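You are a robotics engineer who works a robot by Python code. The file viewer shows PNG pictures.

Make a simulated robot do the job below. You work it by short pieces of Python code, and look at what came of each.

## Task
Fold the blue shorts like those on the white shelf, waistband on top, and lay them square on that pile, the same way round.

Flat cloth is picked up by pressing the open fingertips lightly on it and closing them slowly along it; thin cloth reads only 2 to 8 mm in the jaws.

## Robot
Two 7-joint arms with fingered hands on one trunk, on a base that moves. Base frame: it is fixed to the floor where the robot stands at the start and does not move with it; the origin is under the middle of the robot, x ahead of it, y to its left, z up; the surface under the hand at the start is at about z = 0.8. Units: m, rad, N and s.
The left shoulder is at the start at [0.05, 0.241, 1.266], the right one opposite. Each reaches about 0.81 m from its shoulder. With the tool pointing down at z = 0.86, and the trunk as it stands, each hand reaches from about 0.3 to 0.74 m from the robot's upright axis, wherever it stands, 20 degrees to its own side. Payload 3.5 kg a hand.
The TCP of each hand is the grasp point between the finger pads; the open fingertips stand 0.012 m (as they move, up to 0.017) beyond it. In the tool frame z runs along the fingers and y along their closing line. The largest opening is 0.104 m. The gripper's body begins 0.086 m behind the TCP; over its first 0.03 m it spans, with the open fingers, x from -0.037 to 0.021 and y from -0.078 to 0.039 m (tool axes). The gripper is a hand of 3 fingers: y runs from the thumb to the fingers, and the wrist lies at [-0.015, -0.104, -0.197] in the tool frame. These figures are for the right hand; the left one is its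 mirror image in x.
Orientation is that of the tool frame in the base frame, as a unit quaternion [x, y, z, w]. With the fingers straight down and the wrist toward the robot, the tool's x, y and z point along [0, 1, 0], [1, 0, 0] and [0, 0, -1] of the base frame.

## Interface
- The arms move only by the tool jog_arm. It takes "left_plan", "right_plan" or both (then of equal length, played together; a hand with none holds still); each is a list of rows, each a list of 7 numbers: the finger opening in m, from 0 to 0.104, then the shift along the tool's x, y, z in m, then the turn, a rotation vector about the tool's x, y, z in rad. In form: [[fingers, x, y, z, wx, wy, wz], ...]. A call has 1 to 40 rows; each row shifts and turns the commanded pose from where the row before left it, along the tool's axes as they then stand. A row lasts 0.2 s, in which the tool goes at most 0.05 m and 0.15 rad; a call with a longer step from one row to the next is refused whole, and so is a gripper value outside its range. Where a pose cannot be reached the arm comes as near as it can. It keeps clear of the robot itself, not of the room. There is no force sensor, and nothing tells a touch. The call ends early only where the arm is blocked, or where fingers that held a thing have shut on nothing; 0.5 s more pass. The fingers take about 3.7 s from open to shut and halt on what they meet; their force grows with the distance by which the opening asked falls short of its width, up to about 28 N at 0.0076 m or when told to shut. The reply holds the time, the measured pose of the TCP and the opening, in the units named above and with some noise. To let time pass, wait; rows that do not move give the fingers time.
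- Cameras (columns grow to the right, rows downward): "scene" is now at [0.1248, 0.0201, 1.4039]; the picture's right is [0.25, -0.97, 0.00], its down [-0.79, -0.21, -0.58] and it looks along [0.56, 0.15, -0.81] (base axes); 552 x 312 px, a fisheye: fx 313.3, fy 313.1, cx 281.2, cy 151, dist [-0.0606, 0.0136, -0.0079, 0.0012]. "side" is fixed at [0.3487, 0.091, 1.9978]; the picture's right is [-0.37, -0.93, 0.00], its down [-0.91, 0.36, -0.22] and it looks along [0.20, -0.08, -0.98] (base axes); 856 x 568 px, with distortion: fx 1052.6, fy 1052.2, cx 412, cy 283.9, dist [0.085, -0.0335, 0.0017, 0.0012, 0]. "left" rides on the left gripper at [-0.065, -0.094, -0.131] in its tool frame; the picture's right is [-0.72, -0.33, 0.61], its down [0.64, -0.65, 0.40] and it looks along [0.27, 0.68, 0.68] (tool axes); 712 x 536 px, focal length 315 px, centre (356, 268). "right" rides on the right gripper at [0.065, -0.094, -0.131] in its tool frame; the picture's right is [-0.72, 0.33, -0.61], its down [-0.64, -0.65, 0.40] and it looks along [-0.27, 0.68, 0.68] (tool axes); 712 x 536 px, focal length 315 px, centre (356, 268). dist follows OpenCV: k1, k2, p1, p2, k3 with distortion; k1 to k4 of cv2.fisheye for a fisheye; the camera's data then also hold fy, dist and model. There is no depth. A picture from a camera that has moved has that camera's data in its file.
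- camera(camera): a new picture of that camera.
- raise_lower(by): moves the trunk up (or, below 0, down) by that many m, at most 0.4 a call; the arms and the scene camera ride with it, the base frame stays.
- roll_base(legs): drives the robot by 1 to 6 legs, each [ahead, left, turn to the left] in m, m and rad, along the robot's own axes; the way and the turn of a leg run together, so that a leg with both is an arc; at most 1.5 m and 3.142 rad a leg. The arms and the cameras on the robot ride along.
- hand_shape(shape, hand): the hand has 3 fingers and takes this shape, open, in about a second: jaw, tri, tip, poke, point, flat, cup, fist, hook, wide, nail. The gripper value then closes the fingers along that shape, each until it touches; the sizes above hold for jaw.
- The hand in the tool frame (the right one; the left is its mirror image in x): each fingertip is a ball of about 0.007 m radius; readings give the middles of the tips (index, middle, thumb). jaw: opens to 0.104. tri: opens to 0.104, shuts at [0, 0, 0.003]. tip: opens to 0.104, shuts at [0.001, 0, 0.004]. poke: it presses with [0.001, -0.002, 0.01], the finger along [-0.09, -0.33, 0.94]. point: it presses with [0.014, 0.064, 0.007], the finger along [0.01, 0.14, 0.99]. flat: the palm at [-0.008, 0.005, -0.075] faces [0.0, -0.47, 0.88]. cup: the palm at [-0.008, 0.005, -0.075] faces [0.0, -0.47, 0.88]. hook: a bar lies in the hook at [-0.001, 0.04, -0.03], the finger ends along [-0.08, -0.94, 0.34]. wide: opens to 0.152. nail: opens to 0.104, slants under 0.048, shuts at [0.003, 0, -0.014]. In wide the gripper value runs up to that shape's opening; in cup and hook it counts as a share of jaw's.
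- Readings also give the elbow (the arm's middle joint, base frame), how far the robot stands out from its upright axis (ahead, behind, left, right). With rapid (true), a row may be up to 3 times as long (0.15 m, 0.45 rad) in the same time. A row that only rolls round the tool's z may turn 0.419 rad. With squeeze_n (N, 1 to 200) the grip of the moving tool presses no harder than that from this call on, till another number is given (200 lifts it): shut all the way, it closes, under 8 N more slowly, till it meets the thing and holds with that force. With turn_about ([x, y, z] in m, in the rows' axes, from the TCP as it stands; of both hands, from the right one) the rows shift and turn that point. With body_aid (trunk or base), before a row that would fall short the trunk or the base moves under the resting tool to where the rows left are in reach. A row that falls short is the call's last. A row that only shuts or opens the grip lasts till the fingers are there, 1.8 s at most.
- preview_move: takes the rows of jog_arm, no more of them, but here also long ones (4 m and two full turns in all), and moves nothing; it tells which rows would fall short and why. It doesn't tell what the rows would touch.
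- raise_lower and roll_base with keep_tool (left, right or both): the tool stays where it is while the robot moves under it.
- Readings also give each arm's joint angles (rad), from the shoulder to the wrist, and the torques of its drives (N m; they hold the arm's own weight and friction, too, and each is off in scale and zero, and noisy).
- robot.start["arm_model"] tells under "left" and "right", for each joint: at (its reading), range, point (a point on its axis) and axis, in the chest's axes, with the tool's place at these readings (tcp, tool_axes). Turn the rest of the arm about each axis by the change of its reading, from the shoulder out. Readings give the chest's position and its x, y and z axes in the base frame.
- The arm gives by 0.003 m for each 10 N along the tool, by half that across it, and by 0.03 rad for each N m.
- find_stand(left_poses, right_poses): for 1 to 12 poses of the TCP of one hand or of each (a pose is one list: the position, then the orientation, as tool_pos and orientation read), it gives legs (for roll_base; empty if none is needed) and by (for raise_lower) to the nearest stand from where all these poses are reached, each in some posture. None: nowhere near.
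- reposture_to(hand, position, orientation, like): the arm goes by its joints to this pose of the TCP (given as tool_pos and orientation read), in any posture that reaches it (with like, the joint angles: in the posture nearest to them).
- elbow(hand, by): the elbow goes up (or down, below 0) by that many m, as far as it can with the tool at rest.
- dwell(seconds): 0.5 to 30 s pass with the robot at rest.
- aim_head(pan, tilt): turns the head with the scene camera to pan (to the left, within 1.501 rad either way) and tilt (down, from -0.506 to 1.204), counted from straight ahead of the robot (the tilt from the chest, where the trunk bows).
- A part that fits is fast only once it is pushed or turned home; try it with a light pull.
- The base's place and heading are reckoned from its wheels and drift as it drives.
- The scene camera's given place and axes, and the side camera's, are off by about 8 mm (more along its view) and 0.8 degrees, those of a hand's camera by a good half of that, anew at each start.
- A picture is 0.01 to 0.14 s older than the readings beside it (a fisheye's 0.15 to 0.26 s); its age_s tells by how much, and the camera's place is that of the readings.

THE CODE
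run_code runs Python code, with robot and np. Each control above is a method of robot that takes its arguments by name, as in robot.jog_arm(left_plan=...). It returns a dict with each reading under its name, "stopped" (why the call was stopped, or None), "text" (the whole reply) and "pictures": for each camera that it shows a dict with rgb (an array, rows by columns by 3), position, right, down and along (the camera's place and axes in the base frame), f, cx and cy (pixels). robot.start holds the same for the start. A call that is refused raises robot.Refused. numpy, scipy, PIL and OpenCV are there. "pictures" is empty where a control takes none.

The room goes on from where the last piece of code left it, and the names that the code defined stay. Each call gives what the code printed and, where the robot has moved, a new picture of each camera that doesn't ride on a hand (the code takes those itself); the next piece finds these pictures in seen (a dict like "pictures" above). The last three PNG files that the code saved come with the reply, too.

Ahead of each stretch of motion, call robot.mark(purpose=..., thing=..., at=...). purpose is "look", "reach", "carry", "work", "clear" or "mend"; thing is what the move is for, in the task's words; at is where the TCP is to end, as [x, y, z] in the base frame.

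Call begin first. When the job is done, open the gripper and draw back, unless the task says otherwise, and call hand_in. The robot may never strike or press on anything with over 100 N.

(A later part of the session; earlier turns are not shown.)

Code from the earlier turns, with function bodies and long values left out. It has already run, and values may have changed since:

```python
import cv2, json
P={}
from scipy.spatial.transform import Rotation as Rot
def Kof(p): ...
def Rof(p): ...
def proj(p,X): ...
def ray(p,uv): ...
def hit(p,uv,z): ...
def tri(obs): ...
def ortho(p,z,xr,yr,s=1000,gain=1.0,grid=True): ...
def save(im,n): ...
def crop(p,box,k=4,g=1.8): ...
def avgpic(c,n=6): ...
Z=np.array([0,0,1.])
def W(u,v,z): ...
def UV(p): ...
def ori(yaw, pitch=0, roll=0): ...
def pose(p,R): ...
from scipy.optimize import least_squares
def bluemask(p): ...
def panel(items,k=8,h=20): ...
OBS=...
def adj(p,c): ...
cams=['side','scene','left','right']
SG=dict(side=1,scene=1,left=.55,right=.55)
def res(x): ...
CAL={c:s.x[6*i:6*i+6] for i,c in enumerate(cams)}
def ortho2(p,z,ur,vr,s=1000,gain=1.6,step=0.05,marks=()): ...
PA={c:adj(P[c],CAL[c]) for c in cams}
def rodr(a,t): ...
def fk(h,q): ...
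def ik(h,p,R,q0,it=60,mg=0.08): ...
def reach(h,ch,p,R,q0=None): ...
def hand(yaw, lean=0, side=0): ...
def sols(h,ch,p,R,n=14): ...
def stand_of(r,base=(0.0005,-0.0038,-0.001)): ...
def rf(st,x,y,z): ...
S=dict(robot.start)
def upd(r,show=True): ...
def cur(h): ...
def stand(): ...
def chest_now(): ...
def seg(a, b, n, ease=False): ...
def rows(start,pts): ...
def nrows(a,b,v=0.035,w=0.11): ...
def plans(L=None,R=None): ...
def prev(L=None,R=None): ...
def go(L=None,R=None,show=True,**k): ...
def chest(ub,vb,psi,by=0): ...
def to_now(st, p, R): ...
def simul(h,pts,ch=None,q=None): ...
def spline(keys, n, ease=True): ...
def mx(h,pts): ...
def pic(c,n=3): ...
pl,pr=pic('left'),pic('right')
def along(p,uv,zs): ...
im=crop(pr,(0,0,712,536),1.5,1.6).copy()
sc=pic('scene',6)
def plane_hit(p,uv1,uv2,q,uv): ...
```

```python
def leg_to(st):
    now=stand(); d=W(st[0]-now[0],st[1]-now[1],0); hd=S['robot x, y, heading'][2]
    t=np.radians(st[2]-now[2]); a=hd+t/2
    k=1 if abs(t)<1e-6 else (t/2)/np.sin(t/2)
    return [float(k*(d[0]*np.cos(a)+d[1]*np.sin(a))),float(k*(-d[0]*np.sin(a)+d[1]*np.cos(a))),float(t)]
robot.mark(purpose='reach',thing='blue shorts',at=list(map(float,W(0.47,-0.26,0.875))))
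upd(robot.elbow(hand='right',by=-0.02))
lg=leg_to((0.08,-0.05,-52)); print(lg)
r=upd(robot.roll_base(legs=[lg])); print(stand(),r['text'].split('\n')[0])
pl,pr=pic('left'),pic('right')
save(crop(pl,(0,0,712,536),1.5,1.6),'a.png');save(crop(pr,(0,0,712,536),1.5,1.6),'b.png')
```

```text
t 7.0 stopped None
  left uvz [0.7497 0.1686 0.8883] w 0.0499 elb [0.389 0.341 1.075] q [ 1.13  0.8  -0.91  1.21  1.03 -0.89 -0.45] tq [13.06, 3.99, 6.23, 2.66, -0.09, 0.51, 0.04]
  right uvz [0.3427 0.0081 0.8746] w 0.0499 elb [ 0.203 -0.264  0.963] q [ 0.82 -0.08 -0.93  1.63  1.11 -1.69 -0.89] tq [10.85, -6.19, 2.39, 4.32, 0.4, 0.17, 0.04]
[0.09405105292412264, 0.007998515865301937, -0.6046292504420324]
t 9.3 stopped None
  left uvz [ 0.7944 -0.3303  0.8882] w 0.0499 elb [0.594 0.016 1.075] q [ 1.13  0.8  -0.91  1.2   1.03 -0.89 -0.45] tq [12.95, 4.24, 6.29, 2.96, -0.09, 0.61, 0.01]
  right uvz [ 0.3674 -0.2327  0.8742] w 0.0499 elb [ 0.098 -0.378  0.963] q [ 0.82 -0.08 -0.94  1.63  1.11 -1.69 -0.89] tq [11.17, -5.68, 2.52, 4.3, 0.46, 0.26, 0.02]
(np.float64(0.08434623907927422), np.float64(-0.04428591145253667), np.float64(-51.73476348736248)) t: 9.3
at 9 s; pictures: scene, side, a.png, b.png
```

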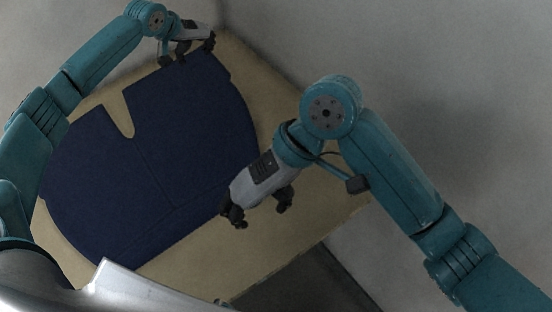

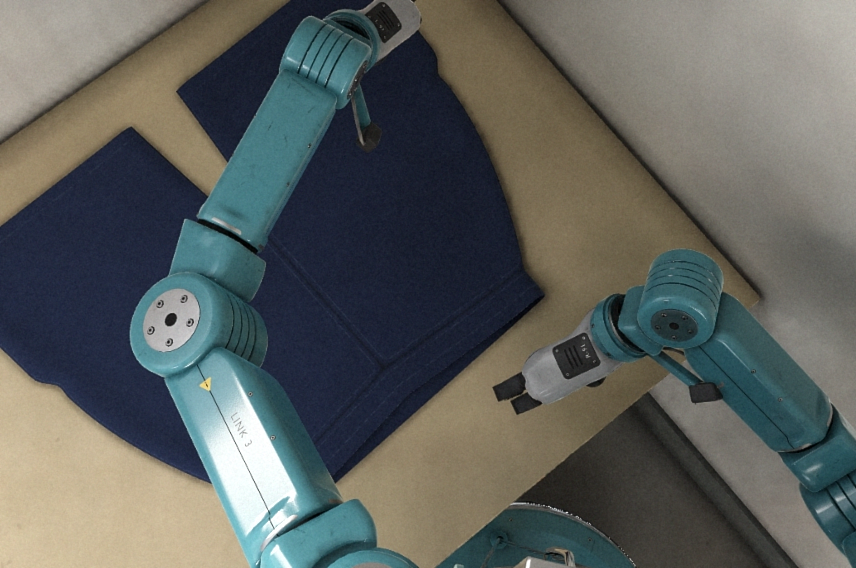

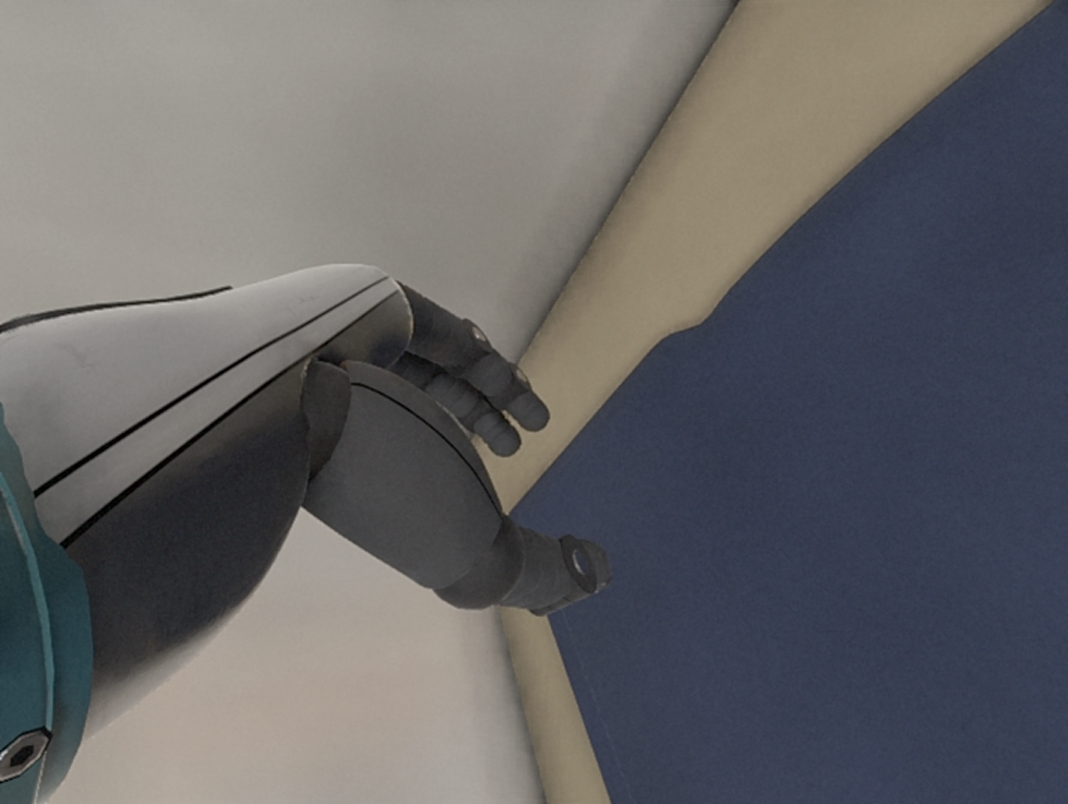

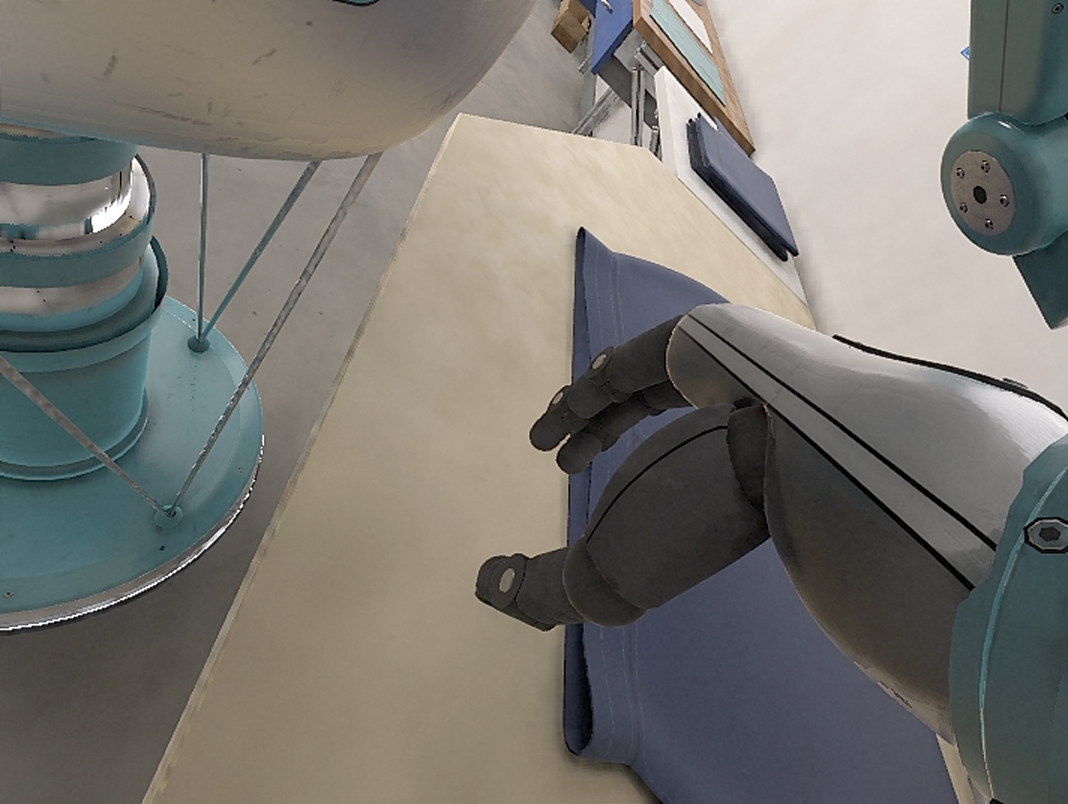

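```python
sd_=pic('side',4)
save(crop(sd_,(420,480,660,568),6,2.0),'a.png')
print(r['text'][-700:])
print(UV(pr['position']))
for v in (-0.13,-0.2):
  for u in (0.93,0.96,1.0,1.04):
    kw=dict(left_poses=[pose(W(u,-0.39,0.81),hand(-85,22))],right_poses=[pose(W(u-0.425,-0.29,0.81),hand(75))])
    print(u,stand_of(robot.find_stand(**kw),S['robot x, y, heading']))
  break
```

```text
075]
right_tool_pos: [0.42, -0.1129, 0.8742]
right_orientation: [-0.004, 1.0, 0.0, -0.001]
right_grip_width: 0.0499
right_shape: jaw
right_fingertips: [[0.006, 0.0318, 0.0039], [-0.0108, 0.0329, 0.0038], [0.0009, -0.0335, 0.0027]]
right_joint angles: [0.822, -0.082, -0.935, 1.628, 1.114, -1.686, -0.887]
right_joint torques: [11.17, -5.68, 2.52, 4.3, 0.46, 0.26, 0.02]
right_elbow: [0.206, -0.332, 0.963]
trunk travel left (down, up): [-0.282, 0.473]
robot x, y, heading: [0.0937, -0.0172, -0.601]
stands out: [0.72, 0.24, 0.51, 0.3]
chest position: [0.1326, -0.0487, 1.1875]
chest axes: [[0.8165, -0.5594, -0.1428], [0.5652, 0.825, 0.0001], [0.1177, -0.0807, 0.9898]]
head pan, tilt: [0.257, 0.953]
[ 0.2758 -0.3051  1.0088]
0.93 [  0.118  -0.209 -51.735  -0.1  ]
0.96 None
1.0 None
1.04 None
at 9 s; pictures: scene, side, a.png
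```

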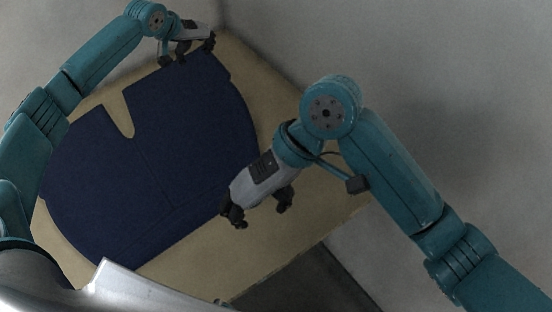

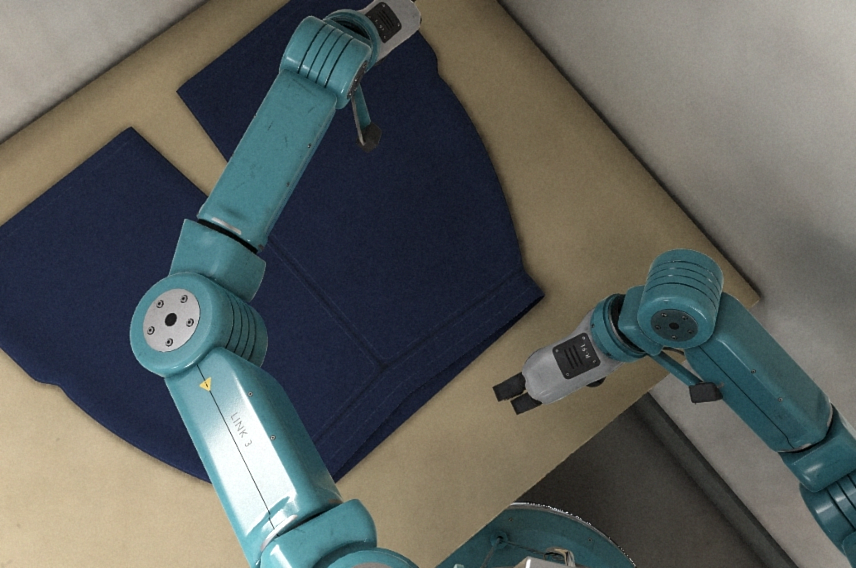

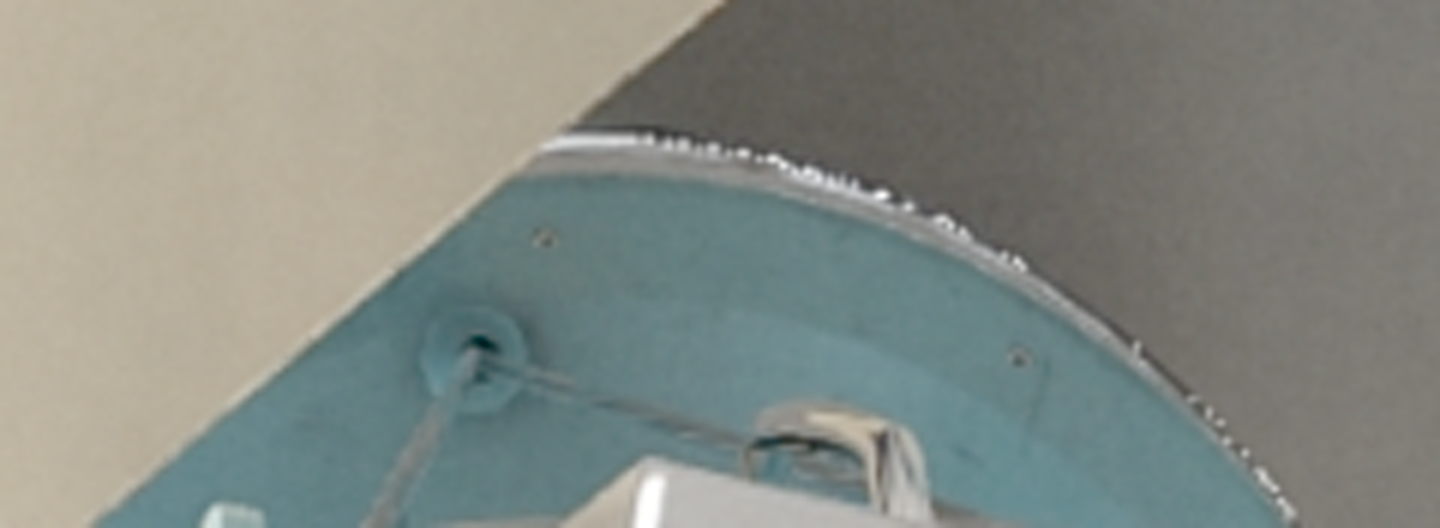

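```python
def plane_n(p,a,b): n=np.cross(ray(p,a)[0],ray(p,b)[0]); return n/np.linalg.norm(n)
n1=plane_n(sd_,(420+478/6,480+352/6),(420+375/6,480+525/6)); n2=plane_n(pr,np.array((172,514))/1.5,np.array((375,155))/1.5)
for z in (0.25,0.5,0.75,0.8):
    X=np.linalg.solve(np.array([n1,n2,Z]),[n1@sd_['position'],n2@pr['position'],z]); print(z,UV(X)[:2]-stand()[:2])
CH1=np.array([0.0514,0,1.1875])
for st in [(0.10,-0.15,-56),(0.10,-0.17,-52),(0.10,-0.14,-60),(0.10,-0.19,-50)]:
  ch=chest(*st); print('---',st)
  for yaw,lean in((-85,22),(-85,30)):
    q,e,pts=reach('left',ch,W(0.91,-0.39,0.81),hand(yaw,lean),np.array(S['left_joint angles'])); print(' L %.3f'%e,lean,np.round(q,2),np.round(pts[3],2))
  for yaw in (60,75):
    q,e,pts=reach('right',ch,W(0.48,-0.29,0.81),hand(yaw),np.array(S['right_joint angles'])); print(' R %.3f'%e,yaw,np.round(q,2),np.round(pts[3],3))
    k=[cur('right')+(.05,),to_now(st,W(0.48,-0.29,0.86),hand(yaw))+(.05,),to_now(st,W(0.48,-0.29,0.81),hand(yaw))+(.05,),to_now(st,W(0.48,-0.23,0.91),hand(yaw))+(.05,)]
    Rp=seg(k[0],k[1],5)+seg(k[1],k[2],2)+seg(k[2],k[3],4)
    print('     ',robot.preview_move(**plans(R=Rp))['text'].split('\n')[0])
  k=[cur('left')+(.05,),to_now(st,W(0.91,-0.39,0.86),hand(-85,27))+(.05,),to_now(st,W(0.91,-0.39,0.81),hand(-85,27))+(.05,),to_now(st,W(0.91,-0.25,0.95),hand(-85,27))+(.05,)]
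  Lp=seg(k[0],k[1],5)+seg(k[1],k[2],2)+seg(k[2],k[3],6)
  print('   L  ',robot.preview_move(**plans(L=Lp))['text'].split('\n')[0])
```

```text
0.25 [ 0.1622 -0.103 ]
0.5 [ 0.1714 -0.0633]
0.75 [ 0.1805 -0.0235]
0.8 [ 0.1823 -0.0156]
--- (0.1, -0.15, -56)
 L 0.000 22 [ 1.14  0.71 -0.8   0.48  1.45 -0.7  -1.2 ] [ 0.61 -0.15  1.07]
 L 0.000 30 [ 1.03  0.81 -0.87  0.76  1.25 -0.56 -0.92] [ 0.61 -0.11  1.06]
 R 0.001 60 [ 1.19 -0.32 -1.55  1.04  1.5  -0.98 -0.8 ] [ 0.176 -0.474  1.047]
      right hand would fall short: row 11 (row 11: joint 2 at its end (1 is at the shoulder); short by 0.004 m and 0.0 rad; no clear posture reaches the last pose from here; it does with the base 0.0 m ahead and 0.1 to the left; it does with the tool turned by [0.209, 0.157, 0.0] rad about the base axes; with body_aid the robot looks for a place from which the rows are in reach)
 R 0.020 75 [ 1.22 -0.32 -1.57  1.    1.66 -1.07 -1.11] [ 0.179 -0.478  1.054]
      right hand would fall short: row 6, 7, 9, 10, 11 (row 6: joint 2 at its end (1 is at the shoulder); short by 0.017 m and 0.0 rad; no clear posture reaches the last pose from here; it does with the base 0.071 m ahead and 0.071 to the left; it does with the tool turned by [0.262, 0.035, 0.0] rad about the base axes; with body_aid the robot looks for a place from which the rows are in reach)
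   L   every row is in reach
--- (0.1, -0.17, -52)
 L 0.000 22 [ 1.21  0.61 -0.8   0.36  1.47 -0.72 -1.31] [ 0.6  -0.17  1.08]
 L 0.000 30 [ 1.07  0.74 -0.88  0.72  1.26 -0.57 -0.99] [ 0.6  -0.12  1.06]
 R 0.000 60 [ 0.88 -0.32 -1.15  1.15  1.   -1.26 -0.79] [ 0.169 -0.454  0.987]
      every row is in reach
 R 0.006 75 [ 1.22 -0.32 -1.57  1.    1.64 -1.06 -1.04] [ 0.201 -0.491  1.054]
      right hand would fall short: row 10, 11 (row 10: joint 2 at its end (1 is at the shoulder); short by 0.004 m and 0.0 rad; no clear posture reaches the last pose from here; it does with the base 0.071 m ahead and 0.071 to the left; it does with the tool turned by [0.262, 0.017, 0.0] rad about the base axes; with body_aid the robot looks for a place from which the rows are in reach)
   L   every row is in reach
--- (0.1, -0.14, -60)
 L 0.000 22 [ 1.05  0.83 -0.78  0.61  1.46 -0.69 -1.11] [ 0.62 -0.14  1.07]
 L 0.000 30 [ 0.96  0.91 -0.85  0.84  1.25 -0.54 -0.84] [ 0.62 -0.11  1.06]
 R 0.017 60 [ 1.19 -0.32 -1.57  1.07  1.52 -0.97 -0.84] [ 0.153 -0.469  1.046]
      right hand would fall short: row 6, 7, 8, 9, 10, 11 (row 6: joint 2 at its end (1 is at the shoulder); short by 0.011 m and 0.0 rad; no clear posture reaches the last pose from here; it does with the base 0.0 m ahead and 0.1 to the left; it does with the tool turned by [0.262, -0.017, 0.0] rad about the base axes; with body_aid the robot looks for a place from which the rows are in reach)
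 R 0.037 75 [ 1.21 -0.32 -1.57  1.04  1.65 -1.07 -1.14] [ 0.155 -0.471  1.051]
      right hand would fall short: row 5, 6, 7, 9, 10, 11 (row 5: joint 2 at its end (1 is at the shoulder); short by 0.022 m and 0.035 rad; no clear posture reaches the last pose from here; it does with the base 0.071 m ahead and 0.071 to the left; it does with the tool turned by [0.209, -0.14, 0.0] rad about the base axes; with body_aid the robot looks for a place from which the rows are in reach)
   L   every row is in reach
--- (0.1, -0.19, -50)
 L 0.000 22 [ 1.19  0.61 -0.81  0.4   1.47 -0.72 -1.3 ] [ 0.6  -0.17  1.07]
 L 0.000 30 [ 1.07  0.73 -0.88  0.74  1.28 -0.58 -1.01] [ 0.6  -0.13  1.06]
 R 0.000 60 [ 0.83 -0.32 -1.13  1.2   0.93 -1.28 -0.74] [ 0.173 -0.465  0.978]
      every row is in reach
 R 0.002 75 [ 1.21 -0.32 -1.57  1.03  1.6  -1.04 -0.98] [ 0.211 -0.506  1.05 ]
      right hand would fall short: row 11 (row 11: joint 2 at its end (1 is at the shoulder); short by 0.026 m and 0.0 rad; no clear posture reaches the last pose from here; it does with the base 0.071 m ahead and 0.071 to the left; it does with the tool turned by [0.262, 0.0, 0.0] rad about the base axes; with body_aid the robot looks for a place from which the rows are in reach)
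   L   every row is in reach
at 9 s; pictures: scene, side
```

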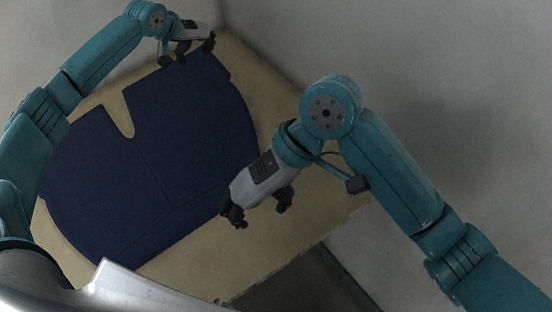

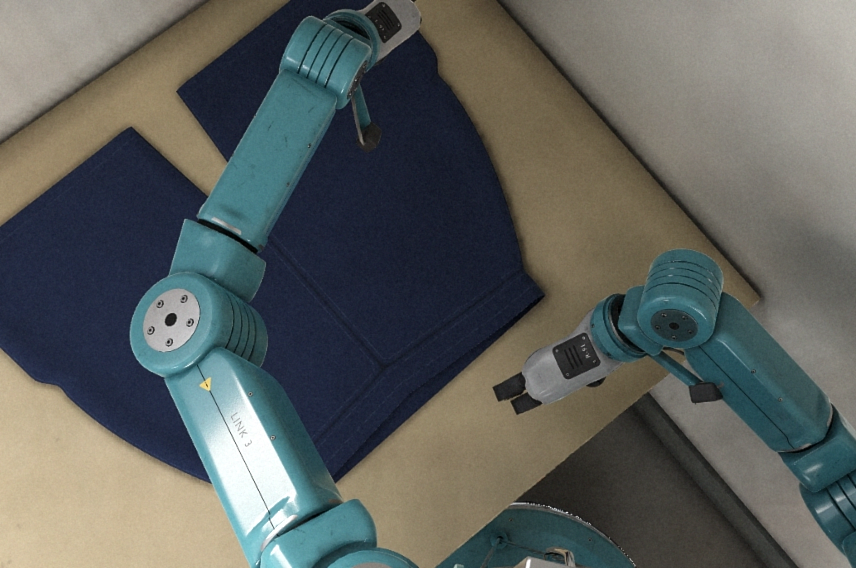

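```python
qL=np.array(S['left_joint angles']);qR=np.array(S['right_joint angles'])
for psi in (-44,-48,-52):
  for vb in (-0.10,-0.125,-0.15):
    st=(0.105,vb,psi); ch=chest(*st); s_='%s'%(st,)
    for yaw,lean in((-80,25),(-80,30),(-80,35)):
        q,e,pts=reach('left',ch,W(0.905,-0.385,0.81),hand(yaw,lean),qL); s_+=' | L%d %.3f el %.2f'%(lean,e,q[3])
    for yaw,lean in ((60,0),(75,0),(75,-15)):
        q,e,pts=reach('right',ch,W(0.48,-0.29,0.81),hand(yaw,lean),qR)
        q2,e2,pts2=reach('right',ch,W(0.48,-0.245,0.90),hand(yaw,lean),q)
        s_+=' | R%d,%d j2 %.2f %.2f v %.3f %.3f e %.3f'%(yaw,lean,q[1],q2[1],pts[3][1],pts2[3][1],e+e2)
    print(s_)
```

```text
(0.105, -0.1, -44) | L25 0.032 el 0.20 | L30 0.024 el 0.20 | L35 0.018 el 0.20 | R60,0 j2 -0.11 -0.20 v -0.419 -0.408 e 0.000 | R75,0 j2 -0.16 -0.23 v -0.420 -0.411 e 0.000 | R75,-15 j2 -0.03 -0.14 v -0.429 -0.419 e 0.000
(0.105, -0.125, -44) | L25 0.020 el 0.20 | L30 0.012 el 0.20 | L35 0.005 el 0.20 | R60,0 j2 -0.14 -0.24 v -0.432 -0.419 e 0.000 | R75,0 j2 -0.19 -0.28 v -0.434 -0.422 e 0.000 | R75,-15 j2 -0.07 -0.18 v -0.443 -0.430 e 0.000
(0.105, -0.15, -44) | L25 0.010 el 0.20 | L30 0.001 el 0.20 | L35 0.000 el 0.51 | R60,0 j2 -0.17 -0.28 v -0.445 -0.430 e 0.000 | R75,0 j2 -0.22 -0.32 v -0.446 -0.433 e 0.000 | R75,-15 j2 -0.10 -0.22 v -0.456 -0.440 e 0.000
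(0.105, -0.1, -48) | L25 0.019 el 0.20 | L30 0.011 el 0.20 | L35 0.004 el 0.20 | R60,0 j2 -0.19 -0.27 v -0.408 -0.399 e 0.000 | R75,0 j2 -0.25 -0.31 v -0.408 -0.401 e 0.000 | R75,-15 j2 -0.11 -0.21 v -0.418 -0.409 e 0.000
(0.105, -0.125, -48) | L25 0.008 el 0.20 | L30 0.000 el 0.31 | L35 0.000 el 0.55 | R60,0 j2 -0.22 -0.31 v -0.422 -0.410 e 0.000 | R75,0 j2 -0.28 -0.32 v -0.422 -0.425 e 0.000 | R75,-15 j2 -0.14 -0.25 v -0.432 -0.421 e 0.000
(0.105, -0.15, -48) | L25 0.000 el 0.40 | L30 0.000 el 0.61 | L35 0.000 el 0.73 | R60,0 j2 -0.25 -0.32 v -0.435 -0.435 e 0.000 | R75,0 j2 -0.31 -0.32 v -0.435 -0.455 e 0.001 | R75,-15 j2 -0.17 -0.29 v -0.445 -0.432 e 0.000
(0.105, -0.1, -52) | L25 0.006 el 0.20 | L30 0.000 el 0.37 | L35 0.000 el 0.57 | R60,0 j2 -0.27 -0.32 v -0.397 -0.399 e 0.000 | R75,0 j2 -0.32 -0.32 v -0.404 -0.419 e 0.001 | R75,-15 j2 -0.19 -0.28 v -0.407 -0.399 e 0.000
(0.105, -0.125, -52) | L25 0.000 el 0.46 | L30 0.000 el 0.64 | L35 0.000 el 0.75 | R60,0 j2 -0.30 -0.32 v -0.411 -0.428 e 0.000 | R75,0 j2 -0.32 -0.32 v -0.429 -0.451 e 0.000 | R75,-15 j2 -0.22 -0.31 v -0.421 -0.411 e 0.000
(0.105, -0.15, -52) | L25 0.000 el 0.66 | L30 0.000 el 0.79 | L35 0.000 el 0.88 | R60,0 j2 -0.32 -0.32 v -0.425 -0.461 e 0.000 | R75,0 j2 -0.32 -0.32 v -0.459 -0.489 e 0.004 | R75,-15 j2 -0.25 -0.32 v -0.435 -0.439 e 0.000
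at 9 s; pictures: none, as the robot has not moved
```

```python
ST1=(0.105,-0.125,-52)
RL1=hand(-82,29); RR1=hand(72,-12)
b=to_now(ST1,W(0.90,-0.38,0.86),RL1)+(0.05,); d=to_now(ST1,W(0.48,-0.285,0.86),RR1)+(0.05,)
Lp=seg(cur('left')+(None,),b,6,True); Rp=seg(cur('right')+(None,),d,6,True)
r=prev(Lp,Rp)
if 'every row' in r['text']:
    robot.mark(purpose='reach',thing='blue shorts',at=list(map(float,W(0.48,-0.285,0.86))))
    go(Lp,Rp)
    print('elbow v at the stand',UV(S['right_elbow'])[1]+ST1[1]-stand()[1])
pl1,pr1=pic('left'),pic('right')
save(crop(pl1,(0,0,712,536),1.5,1.6),'a.png');save(crop(pr1,(0,0,712,536),1.5,1.6),'b.png')
```

```text
every row is in reach
left fingertips at the last pose, as now bent (base frame): [[0.939, -0.05, 0.854], [0.953, -0.044, 0.862], [0.915, 0.01, 0.857]]
right fingertips at the last pose, as now bent (base frame): [[0.495, -0.024, 0.855], [0.511, -0.025, 0.858], [0.5, -0.089, 0.857]]
t 11.0 stopped None
  left uvz [ 0.8801 -0.2958  0.8602] w 0.0499 elb [ 0.59  -0.005  1.074] q [ 1.16  0.73 -0.9   0.84  1.05 -0.7  -0.68] tq [13.06, 3.91, 4.93, 2.67, -0.11, 0.68, 0.06]
  right uvz [ 0.46   -0.2025  0.8598] w 0.0499 elb [ 0.144 -0.389  1.015] q [ 1.06 -0.17 -1.25  1.36  1.19 -1.22 -0.93] tq [11.37, -5.4, 4.22, 3.96, 0.24, 0.35, 0.05]
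  err left [-0.4 -0.2  0.2] mm 0.36 deg
  err right [-0.1  0.1 -0.2] mm 0.22 deg
elbow v at the stand -0.47003649723815577
at 11 s; pictures: scene, side, a.png, b.png
```

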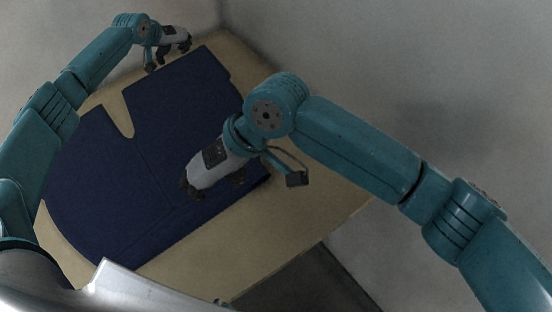

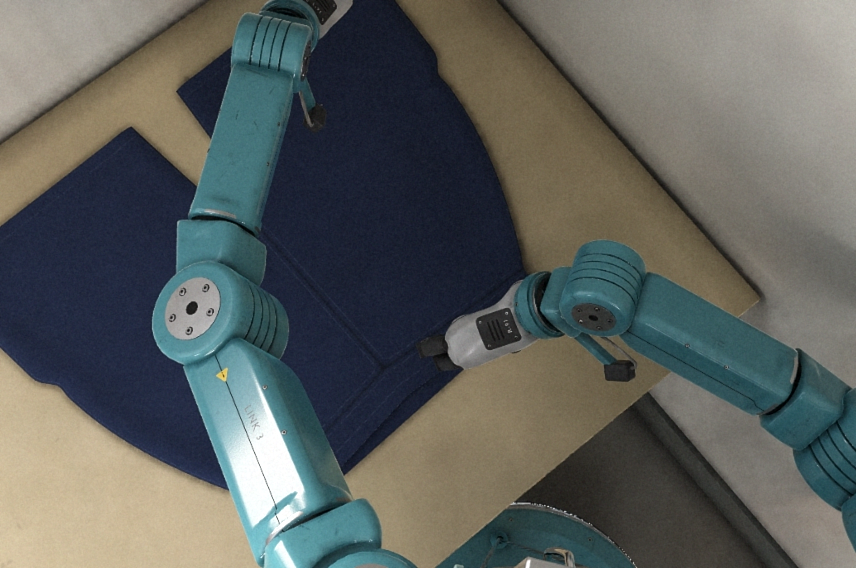

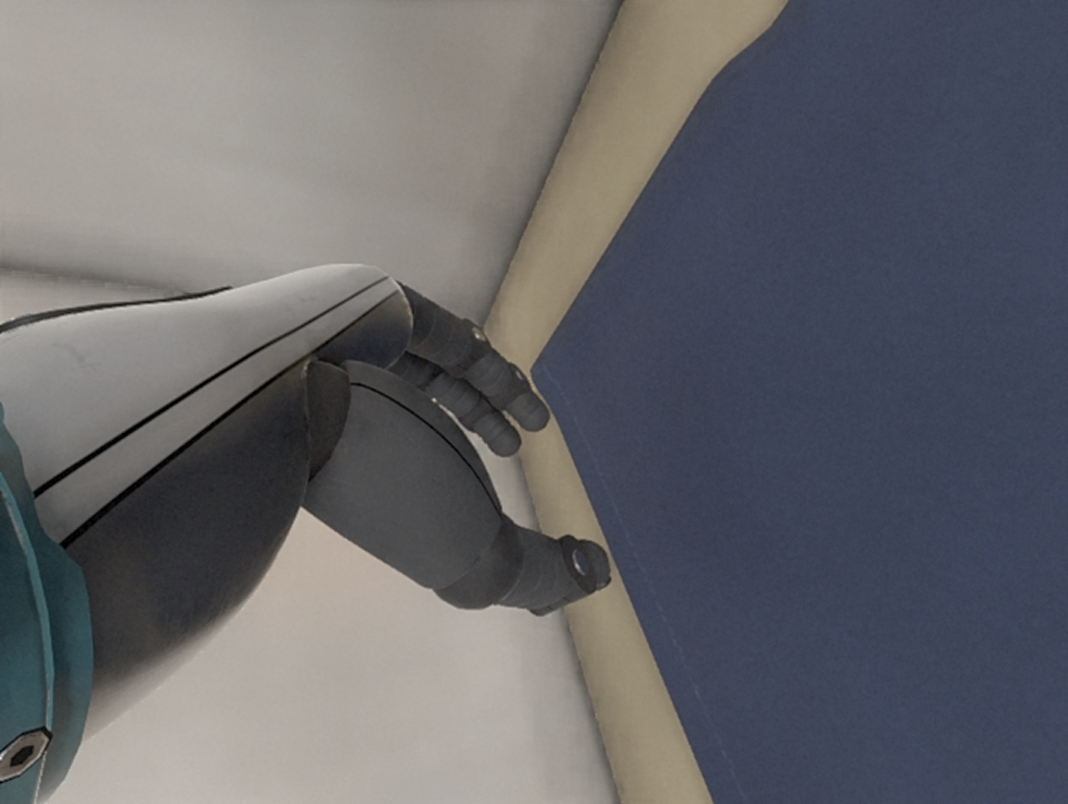

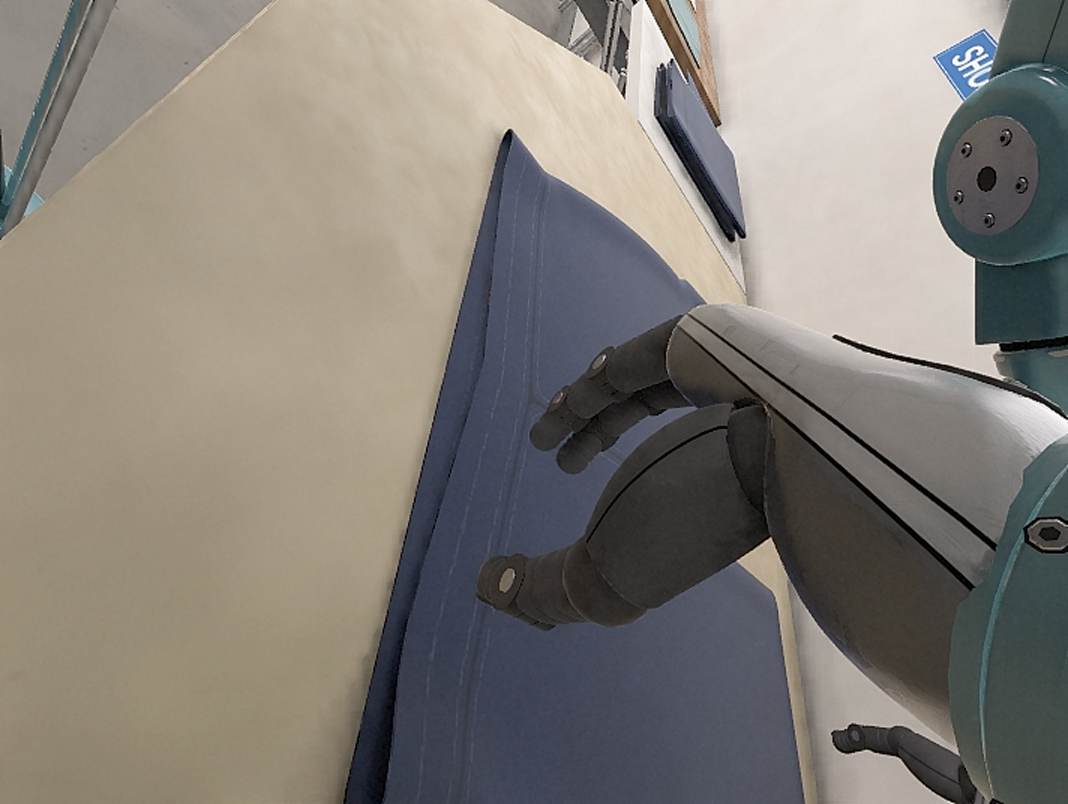

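```python
def raw(p,c):  # undo the present calibration
    q=dict(p); Rn=Rof(p); Rm=Rot.from_rotvec(CAL[c][3:]).as_matrix().T@Rn
    q['right'],q['down'],q['along']=Rm; q['position']=p['position']-CAL[c][:3]@Rm; return q
sc1=pic('scene',4)
items=[(pl,(667/1.5,338/1.5)),(pl1,(712/1.5,80/1.5)),(pl,(703/1.5,322/1.5)),(pl1,(772/1.5,28/1.5)),(pl1,(531/1.5,369/1.5)),(sc1,(205,45)),
 (pr,(582/1.5,228/1.5)),(pr1,(511/1.5,130/1.5)),(pr,(461/1.5,113/1.5)),(pr,(575/1.5,757/1.5)),(pr1,(531/1.5,400/1.5)),(pr1,(777/1.5,592/1.5)),
 (pl1,(531/1.5,413/1.5)),(pl1,(503/1.5,439/1.5)),(pr1,(546/1.5,434/1.5)),(pr1,(573/1.5,457/1.5)),(pr,(650/1.5,150/1.5)),(pr1,(607/1.5,75/1.5))]
save(panel(items,7,16),'a.png')
for h,p in(('left',pl1),('right',pr1)):
    c_,R_=cur(h); print(h,proj(p,c_+R_.apply(np.array(S[h+'_fingertips']))),proj(raw(p,h),c_+R_.apply(np.array(S[h+'_fingertips']))))
```

```text
left [[351.3117 286.7467]
 [331.4401 303.8777]
 [384.7861 392.1527]] [[354.8801 286.2124]
 [335.4715 303.0668]
 [388.7215 387.9625]]
right [[356.4222 287.3021]
 [375.8906 302.2377]
 [322.7424 386.2791]] [[355.4499 284.3628]
 [375.216  299.7359]
 [320.0738 384.8277]]
at 11 s; pictures: a.png
```

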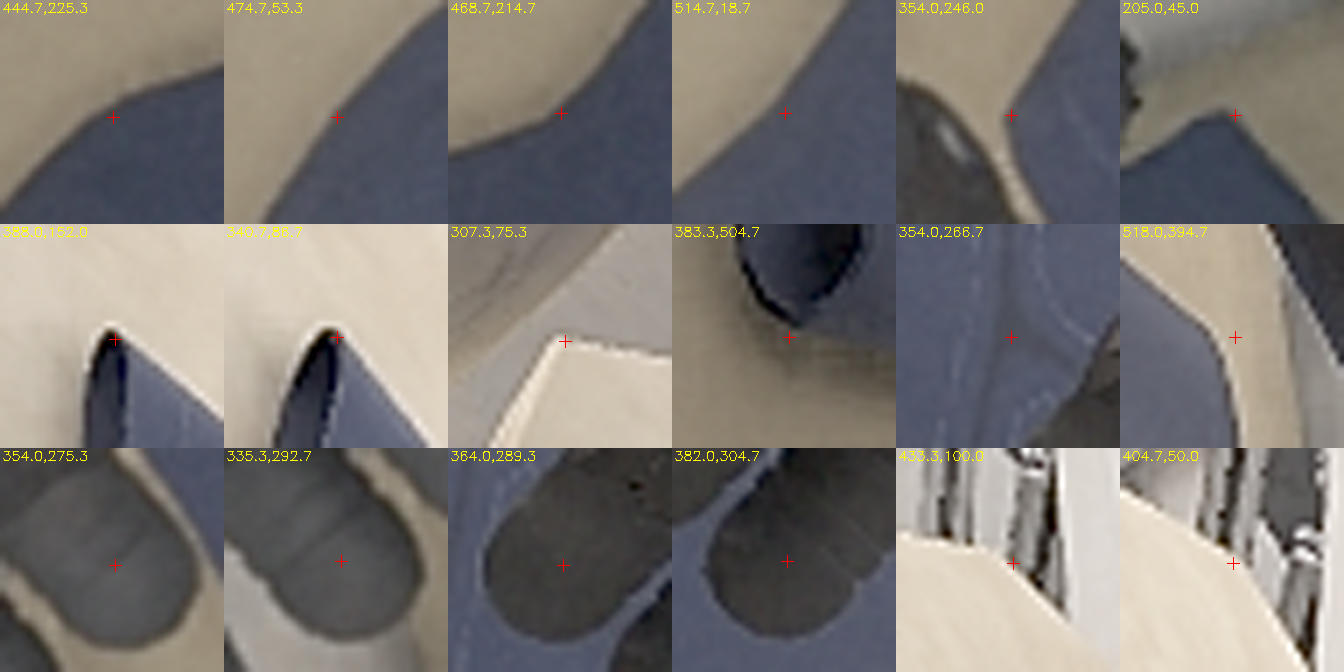

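```python
sc1r=raw(sc1,'scene')
save(panel([(sc1,(131,138)),(sc1,(123,91)),(sc1,(102,104)),(sc1,(69,123)),(sc1,(271,178)),(sc1,(170,205))],8,14),'a.png')
VIEWS={'side':('side',0,P['side']),'scene':('scene',0,P['scene']),'left':('left',0,P['left']),'right':('right',0,P['right']),
 'pl':('left',1,raw(pl,'left')),'pr':('right',1,raw(pr,'right')),'pl1':('left',1,raw(pl1,'left')),'pr1':('right',1,raw(pr1,'right')),'sc1':('scene',1,sc1r)}
O2={k:dict(v) for k,v in OBS.items()}
O2['waistL'].update(pr=(387.7,150.8),pr1=(340,85.5)); O2['waistR'].update(pr=(383.5,503)); O2['junc'].update(pr1=(353.5,267))
O2['hemRo'].update(pl1=(353.3,245),sc1=(204,44.3)); O2['tabA'].update(pr=(430.5,98.3),pr1=(404.3,49))
O2['tabB']=dict(scene=(217,255.7),pr=(306.3,74.7))
O2['nA']=dict(pl=(444,223.5),pl1=(474.5,52.5)); O2['nB']=dict(pl=(467.3,215.3),pl1=(512.5,17.5))
TIPS=[]
for h,vw,uvs in(('left','pl1',[(354.3,275.5),(335.5,292.7)]),('right','pr1',[(363.5,289),(381.5,304.5)])):
    c_,R_=cur(h)
    for i in (0,1): TIPS.append((vw,c_+R_.apply(S[h+'_fingertips'][i]),uvs[i]))
def shift(p,o):
    q=dict(p); Rz=Rot.from_euler('z',o[2]); c0=np.array([0.09,-0.02,0])
    q['position']=c0+Rz.apply(p['position']-c0)+[o[0],o[1],0]
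    for k in('right','down','along'): q[k]=Rz.apply(p[k])
    return q
def bundle(O2):
    names=list(O2)
    X0=np.array([tri([(VIEWS[c][2],uv) for c,uv in O2[k].items()])[0] for k in names])
    def res(x):
        C={c:x[6*i:6*i+6] for i,c in enumerate(cams)}; o=x[24:27]; zt=x[27]; X=x[28:].reshape(-1,3); r=[]
        for c in cams: r+=list(C[c]/(SG[c]*np.array([.005,.005,.008,.008,.008,.008])))
        r+=list(o/[.005,.005,.01])
        VV={k:(shift(adj(p,C[c]),o) if s_ else adj(p,C[c])) for k,(c,s_,p) in VIEWS.items()}
        for k,Xk in zip(names,X):
            for c,uv in O2[k].items(): r+=list((proj(VV[c],Xk)[0]-uv)/(1.5 if k in('nA','nB','tabA') else 0.8))
            r.append((Xk[2]-zt)/0.0005 if k.startswith('tab') else (Xk[2]-zt-0.006)/0.003)
        for vw,Xk,uv in TIPS: r+=list((proj(adj(VIEWS[vw][2],C[VIEWS[vw][0]]),Xk)[0]-uv)/1.2)
        return np.array(r)
    s=least_squares(res,np.r_[np.zeros(27),0.8,X0.ravel()],loss='soft_l1',f_scale=2)
    sd=np.sqrt(np.diag(np.linalg.inv(s.jac.T@s.jac)))
    print('cost',s.cost,'odo',s.x[24:27],'ztable',s.x[27],sd[27])
    for k,Xk in zip(names,s.x[28:].reshape(-1,3)): print(k,UV(Xk))
    C={c:s.x[6*i:6*i+6] for i,c in enumerate(cams)}; print(C)
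    return C,s
C2,s2=bundle(O2)
```

```text
cost 24.542512262123445 odo [0.0019 0.0006 0.0027] ztable 0.7979723364267386 0.0017421650082193574
crotch [ 0.734  -0.1029  0.8003]
waistL [0.4353 0.0829 0.8065]
waistR [ 0.4534 -0.3093  0.8088]
hemRi [ 0.9234 -0.1291  0.8038]
hemLi [ 0.9209 -0.0608  0.8033]
hemRo [ 0.9401 -0.4113  0.8062]
junc [ 0.5057 -0.1139  0.8023]
tabA [0.5522 0.4012 0.7979]
tabB [0.2989 0.1196 0.7981]
nA [ 0.7667 -0.4042  0.8   ]
nB [ 0.7463 -0.388   0.8026]
{'side': array([ 0.0027, -0.0008, -0.0001, -0.0013, -0.011 ,  0.0037]), 'scene': array([-0.0088,  0.0004, -0.011 ,  0.0053,  0.004 , -0.0068]), 'left': array([-0.    ,  0.0056,  0.0014,  0.0039, -0.0002,  0.0053]), 'right': array([-0.0046, -0.003 , -0.0077, -0.0018,  0.0014, -0.0034])}
at 11 s; pictures: a.png
```

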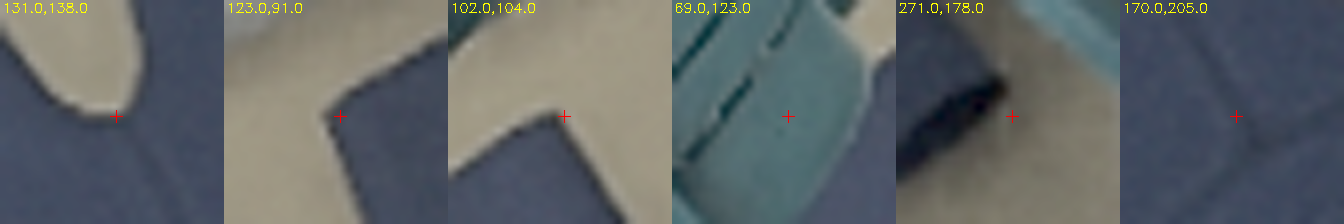

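```python
O2['crotch'].update(sc1=(131.7,138));O2['hemRi'].update(sc1=(121,90.7));O2['hemLi'].update(sc1=(100.8,103));O2['waistR'].update(sc1=(270.3,174.3));O2['junc'].update(sc1=(172.7,209))
C2,s2=bundle(O2); CAL=C2
ST1=(0.105,-0.092,-53); ch=chest(*ST1)
for lean in (29,33):
    q,e,pts=reach('left',ch,W(0.902,-0.377,0.81),hand(-80,lean),np.array(S['left_joint angles'])); print(lean,e,np.round(q,2))
q,e,pts=reach('right',ch,W(0.48,-0.28,0.81),RR1,np.array(S['right_joint angles'])); print(e,np.round(q,2),pts[3])
```

```text
cost 26.31409407559112 odo [ 0.0012 -0.0011  0.004 ] ztable 0.7977260061394594 0.0016940527070510637
crotch [ 0.7338 -0.1034  0.7999]
waistL [0.4346 0.0823 0.806 ]
waistR [ 0.4533 -0.3101  0.8085]
hemRi [ 0.9234 -0.1294  0.8031]
hemLi [ 0.9208 -0.0611  0.8028]
hemRo [ 0.939  -0.4111  0.8062]
junc [ 0.5054 -0.1144  0.802 ]
tabA [0.5508 0.4004 0.7977]
tabB [0.2977 0.1176 0.7978]
nA [ 0.7657 -0.4046  0.8001]
nB [ 0.7452 -0.3884  0.8027]
{'side': array([ 0.0028, -0.0008, -0.0004, -0.0014, -0.0115,  0.0046]), 'scene': array([-0.007 ,  0.003 , -0.0105,  0.0034,  0.0049, -0.0041]), 'left': array([-0.0002,  0.0055,  0.001 ,  0.0046, -0.0014,  0.0062]), 'right': array([-0.0045, -0.0029, -0.0074, -0.0013,  0.0012, -0.0024])}
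29 0.00027184060716822024 [ 1.19  0.54 -0.9   0.49  1.09 -0.55 -0.82]
33 0.00015726839398227214 [ 1.15  0.58 -0.94  0.61  0.93 -0.52 -0.64]
5.160992247643567e-05 [ 1.01 -0.14 -1.26  1.24  1.22 -1.15 -1.1 ] [ 0.1503 -0.4352  1.0005]
at 11 s; pictures: none, as the robot has not moved
```

```python
robot.mark(purpose='reach',thing='blue shorts',at=list(map(float,W(0.48,-0.25,0.86))))
upd(robot.elbow(hand='right',by=-0.03))
lg=leg_to(ST1); print(lg)
r=upd(robot.roll_base(legs=[lg])); print(stand())
pl2,pr2,sc2=pic('left'),pic('right'),pic('scene')
def tips(h): c_,R_=cur(h); return c_+R_.apply(np.array(S[h+'_fingertips']))
save(ortho2(pl2,0.805,(0.7,1.0),(-0.53,-0.2),2500,step=0.025,marks=UV(tips('left'))),'a.png')
save(ortho2(pr2,0.807,(0.3,0.6),(-0.4,-0.05),2500,step=0.025,marks=UV(tips('right'))),'b.png')
save(ortho2(pic('side'),0.805,(0.25,1.05),(-0.55,0.35),1200),'c.png')
```

```text
t 11.9 stopped None
  left uvz [ 0.8803 -0.2958  0.8601] w 0.0499 elb [ 0.59  -0.005  1.074] q [ 1.16  0.73 -0.9   0.84  1.05 -0.7  -0.68] tq [13.36, 3.64, 5.32, 2.5, -0.08, 0.63, 0.04]
  right uvz [ 0.4604 -0.2023  0.8602] w 0.0499 elb [ 0.139 -0.358  0.988] q [ 0.92 -0.23 -1.07  1.36  1.02 -1.37 -1.01] tq [11.66, -6.54, 2.39, 4.59, 0.34, 0.42, 0.07]
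[0.05031707921227186, -0.012835167622186427, -0.022082542961975597]
t 13.1 stopped None
  left uvz [ 0.8962 -0.3609  0.8595] w 0.0499 elb [ 0.612 -0.064  1.074] q [ 1.16  0.73 -0.9   0.84  1.05 -0.7  -0.68] tq [13.34, 4.38, 5.19, 2.87, -0.08, 0.67, 0.03]
  right uvz [ 0.4783 -0.259   0.8599] w 0.0499 elb [ 0.154 -0.407  0.989] q [ 0.92 -0.23 -1.07  1.36  1.02 -1.37 -1.01] tq [11.39, -6.53, 3.0, 4.19, 0.45, 0.32, 0.03]
(np.float64(0.09792930841338746), np.float64(-0.0944966695374797), np.float64(-52.937974857137206))
at 13 s; pictures: scene, side, a.png, b.png, c.png
```

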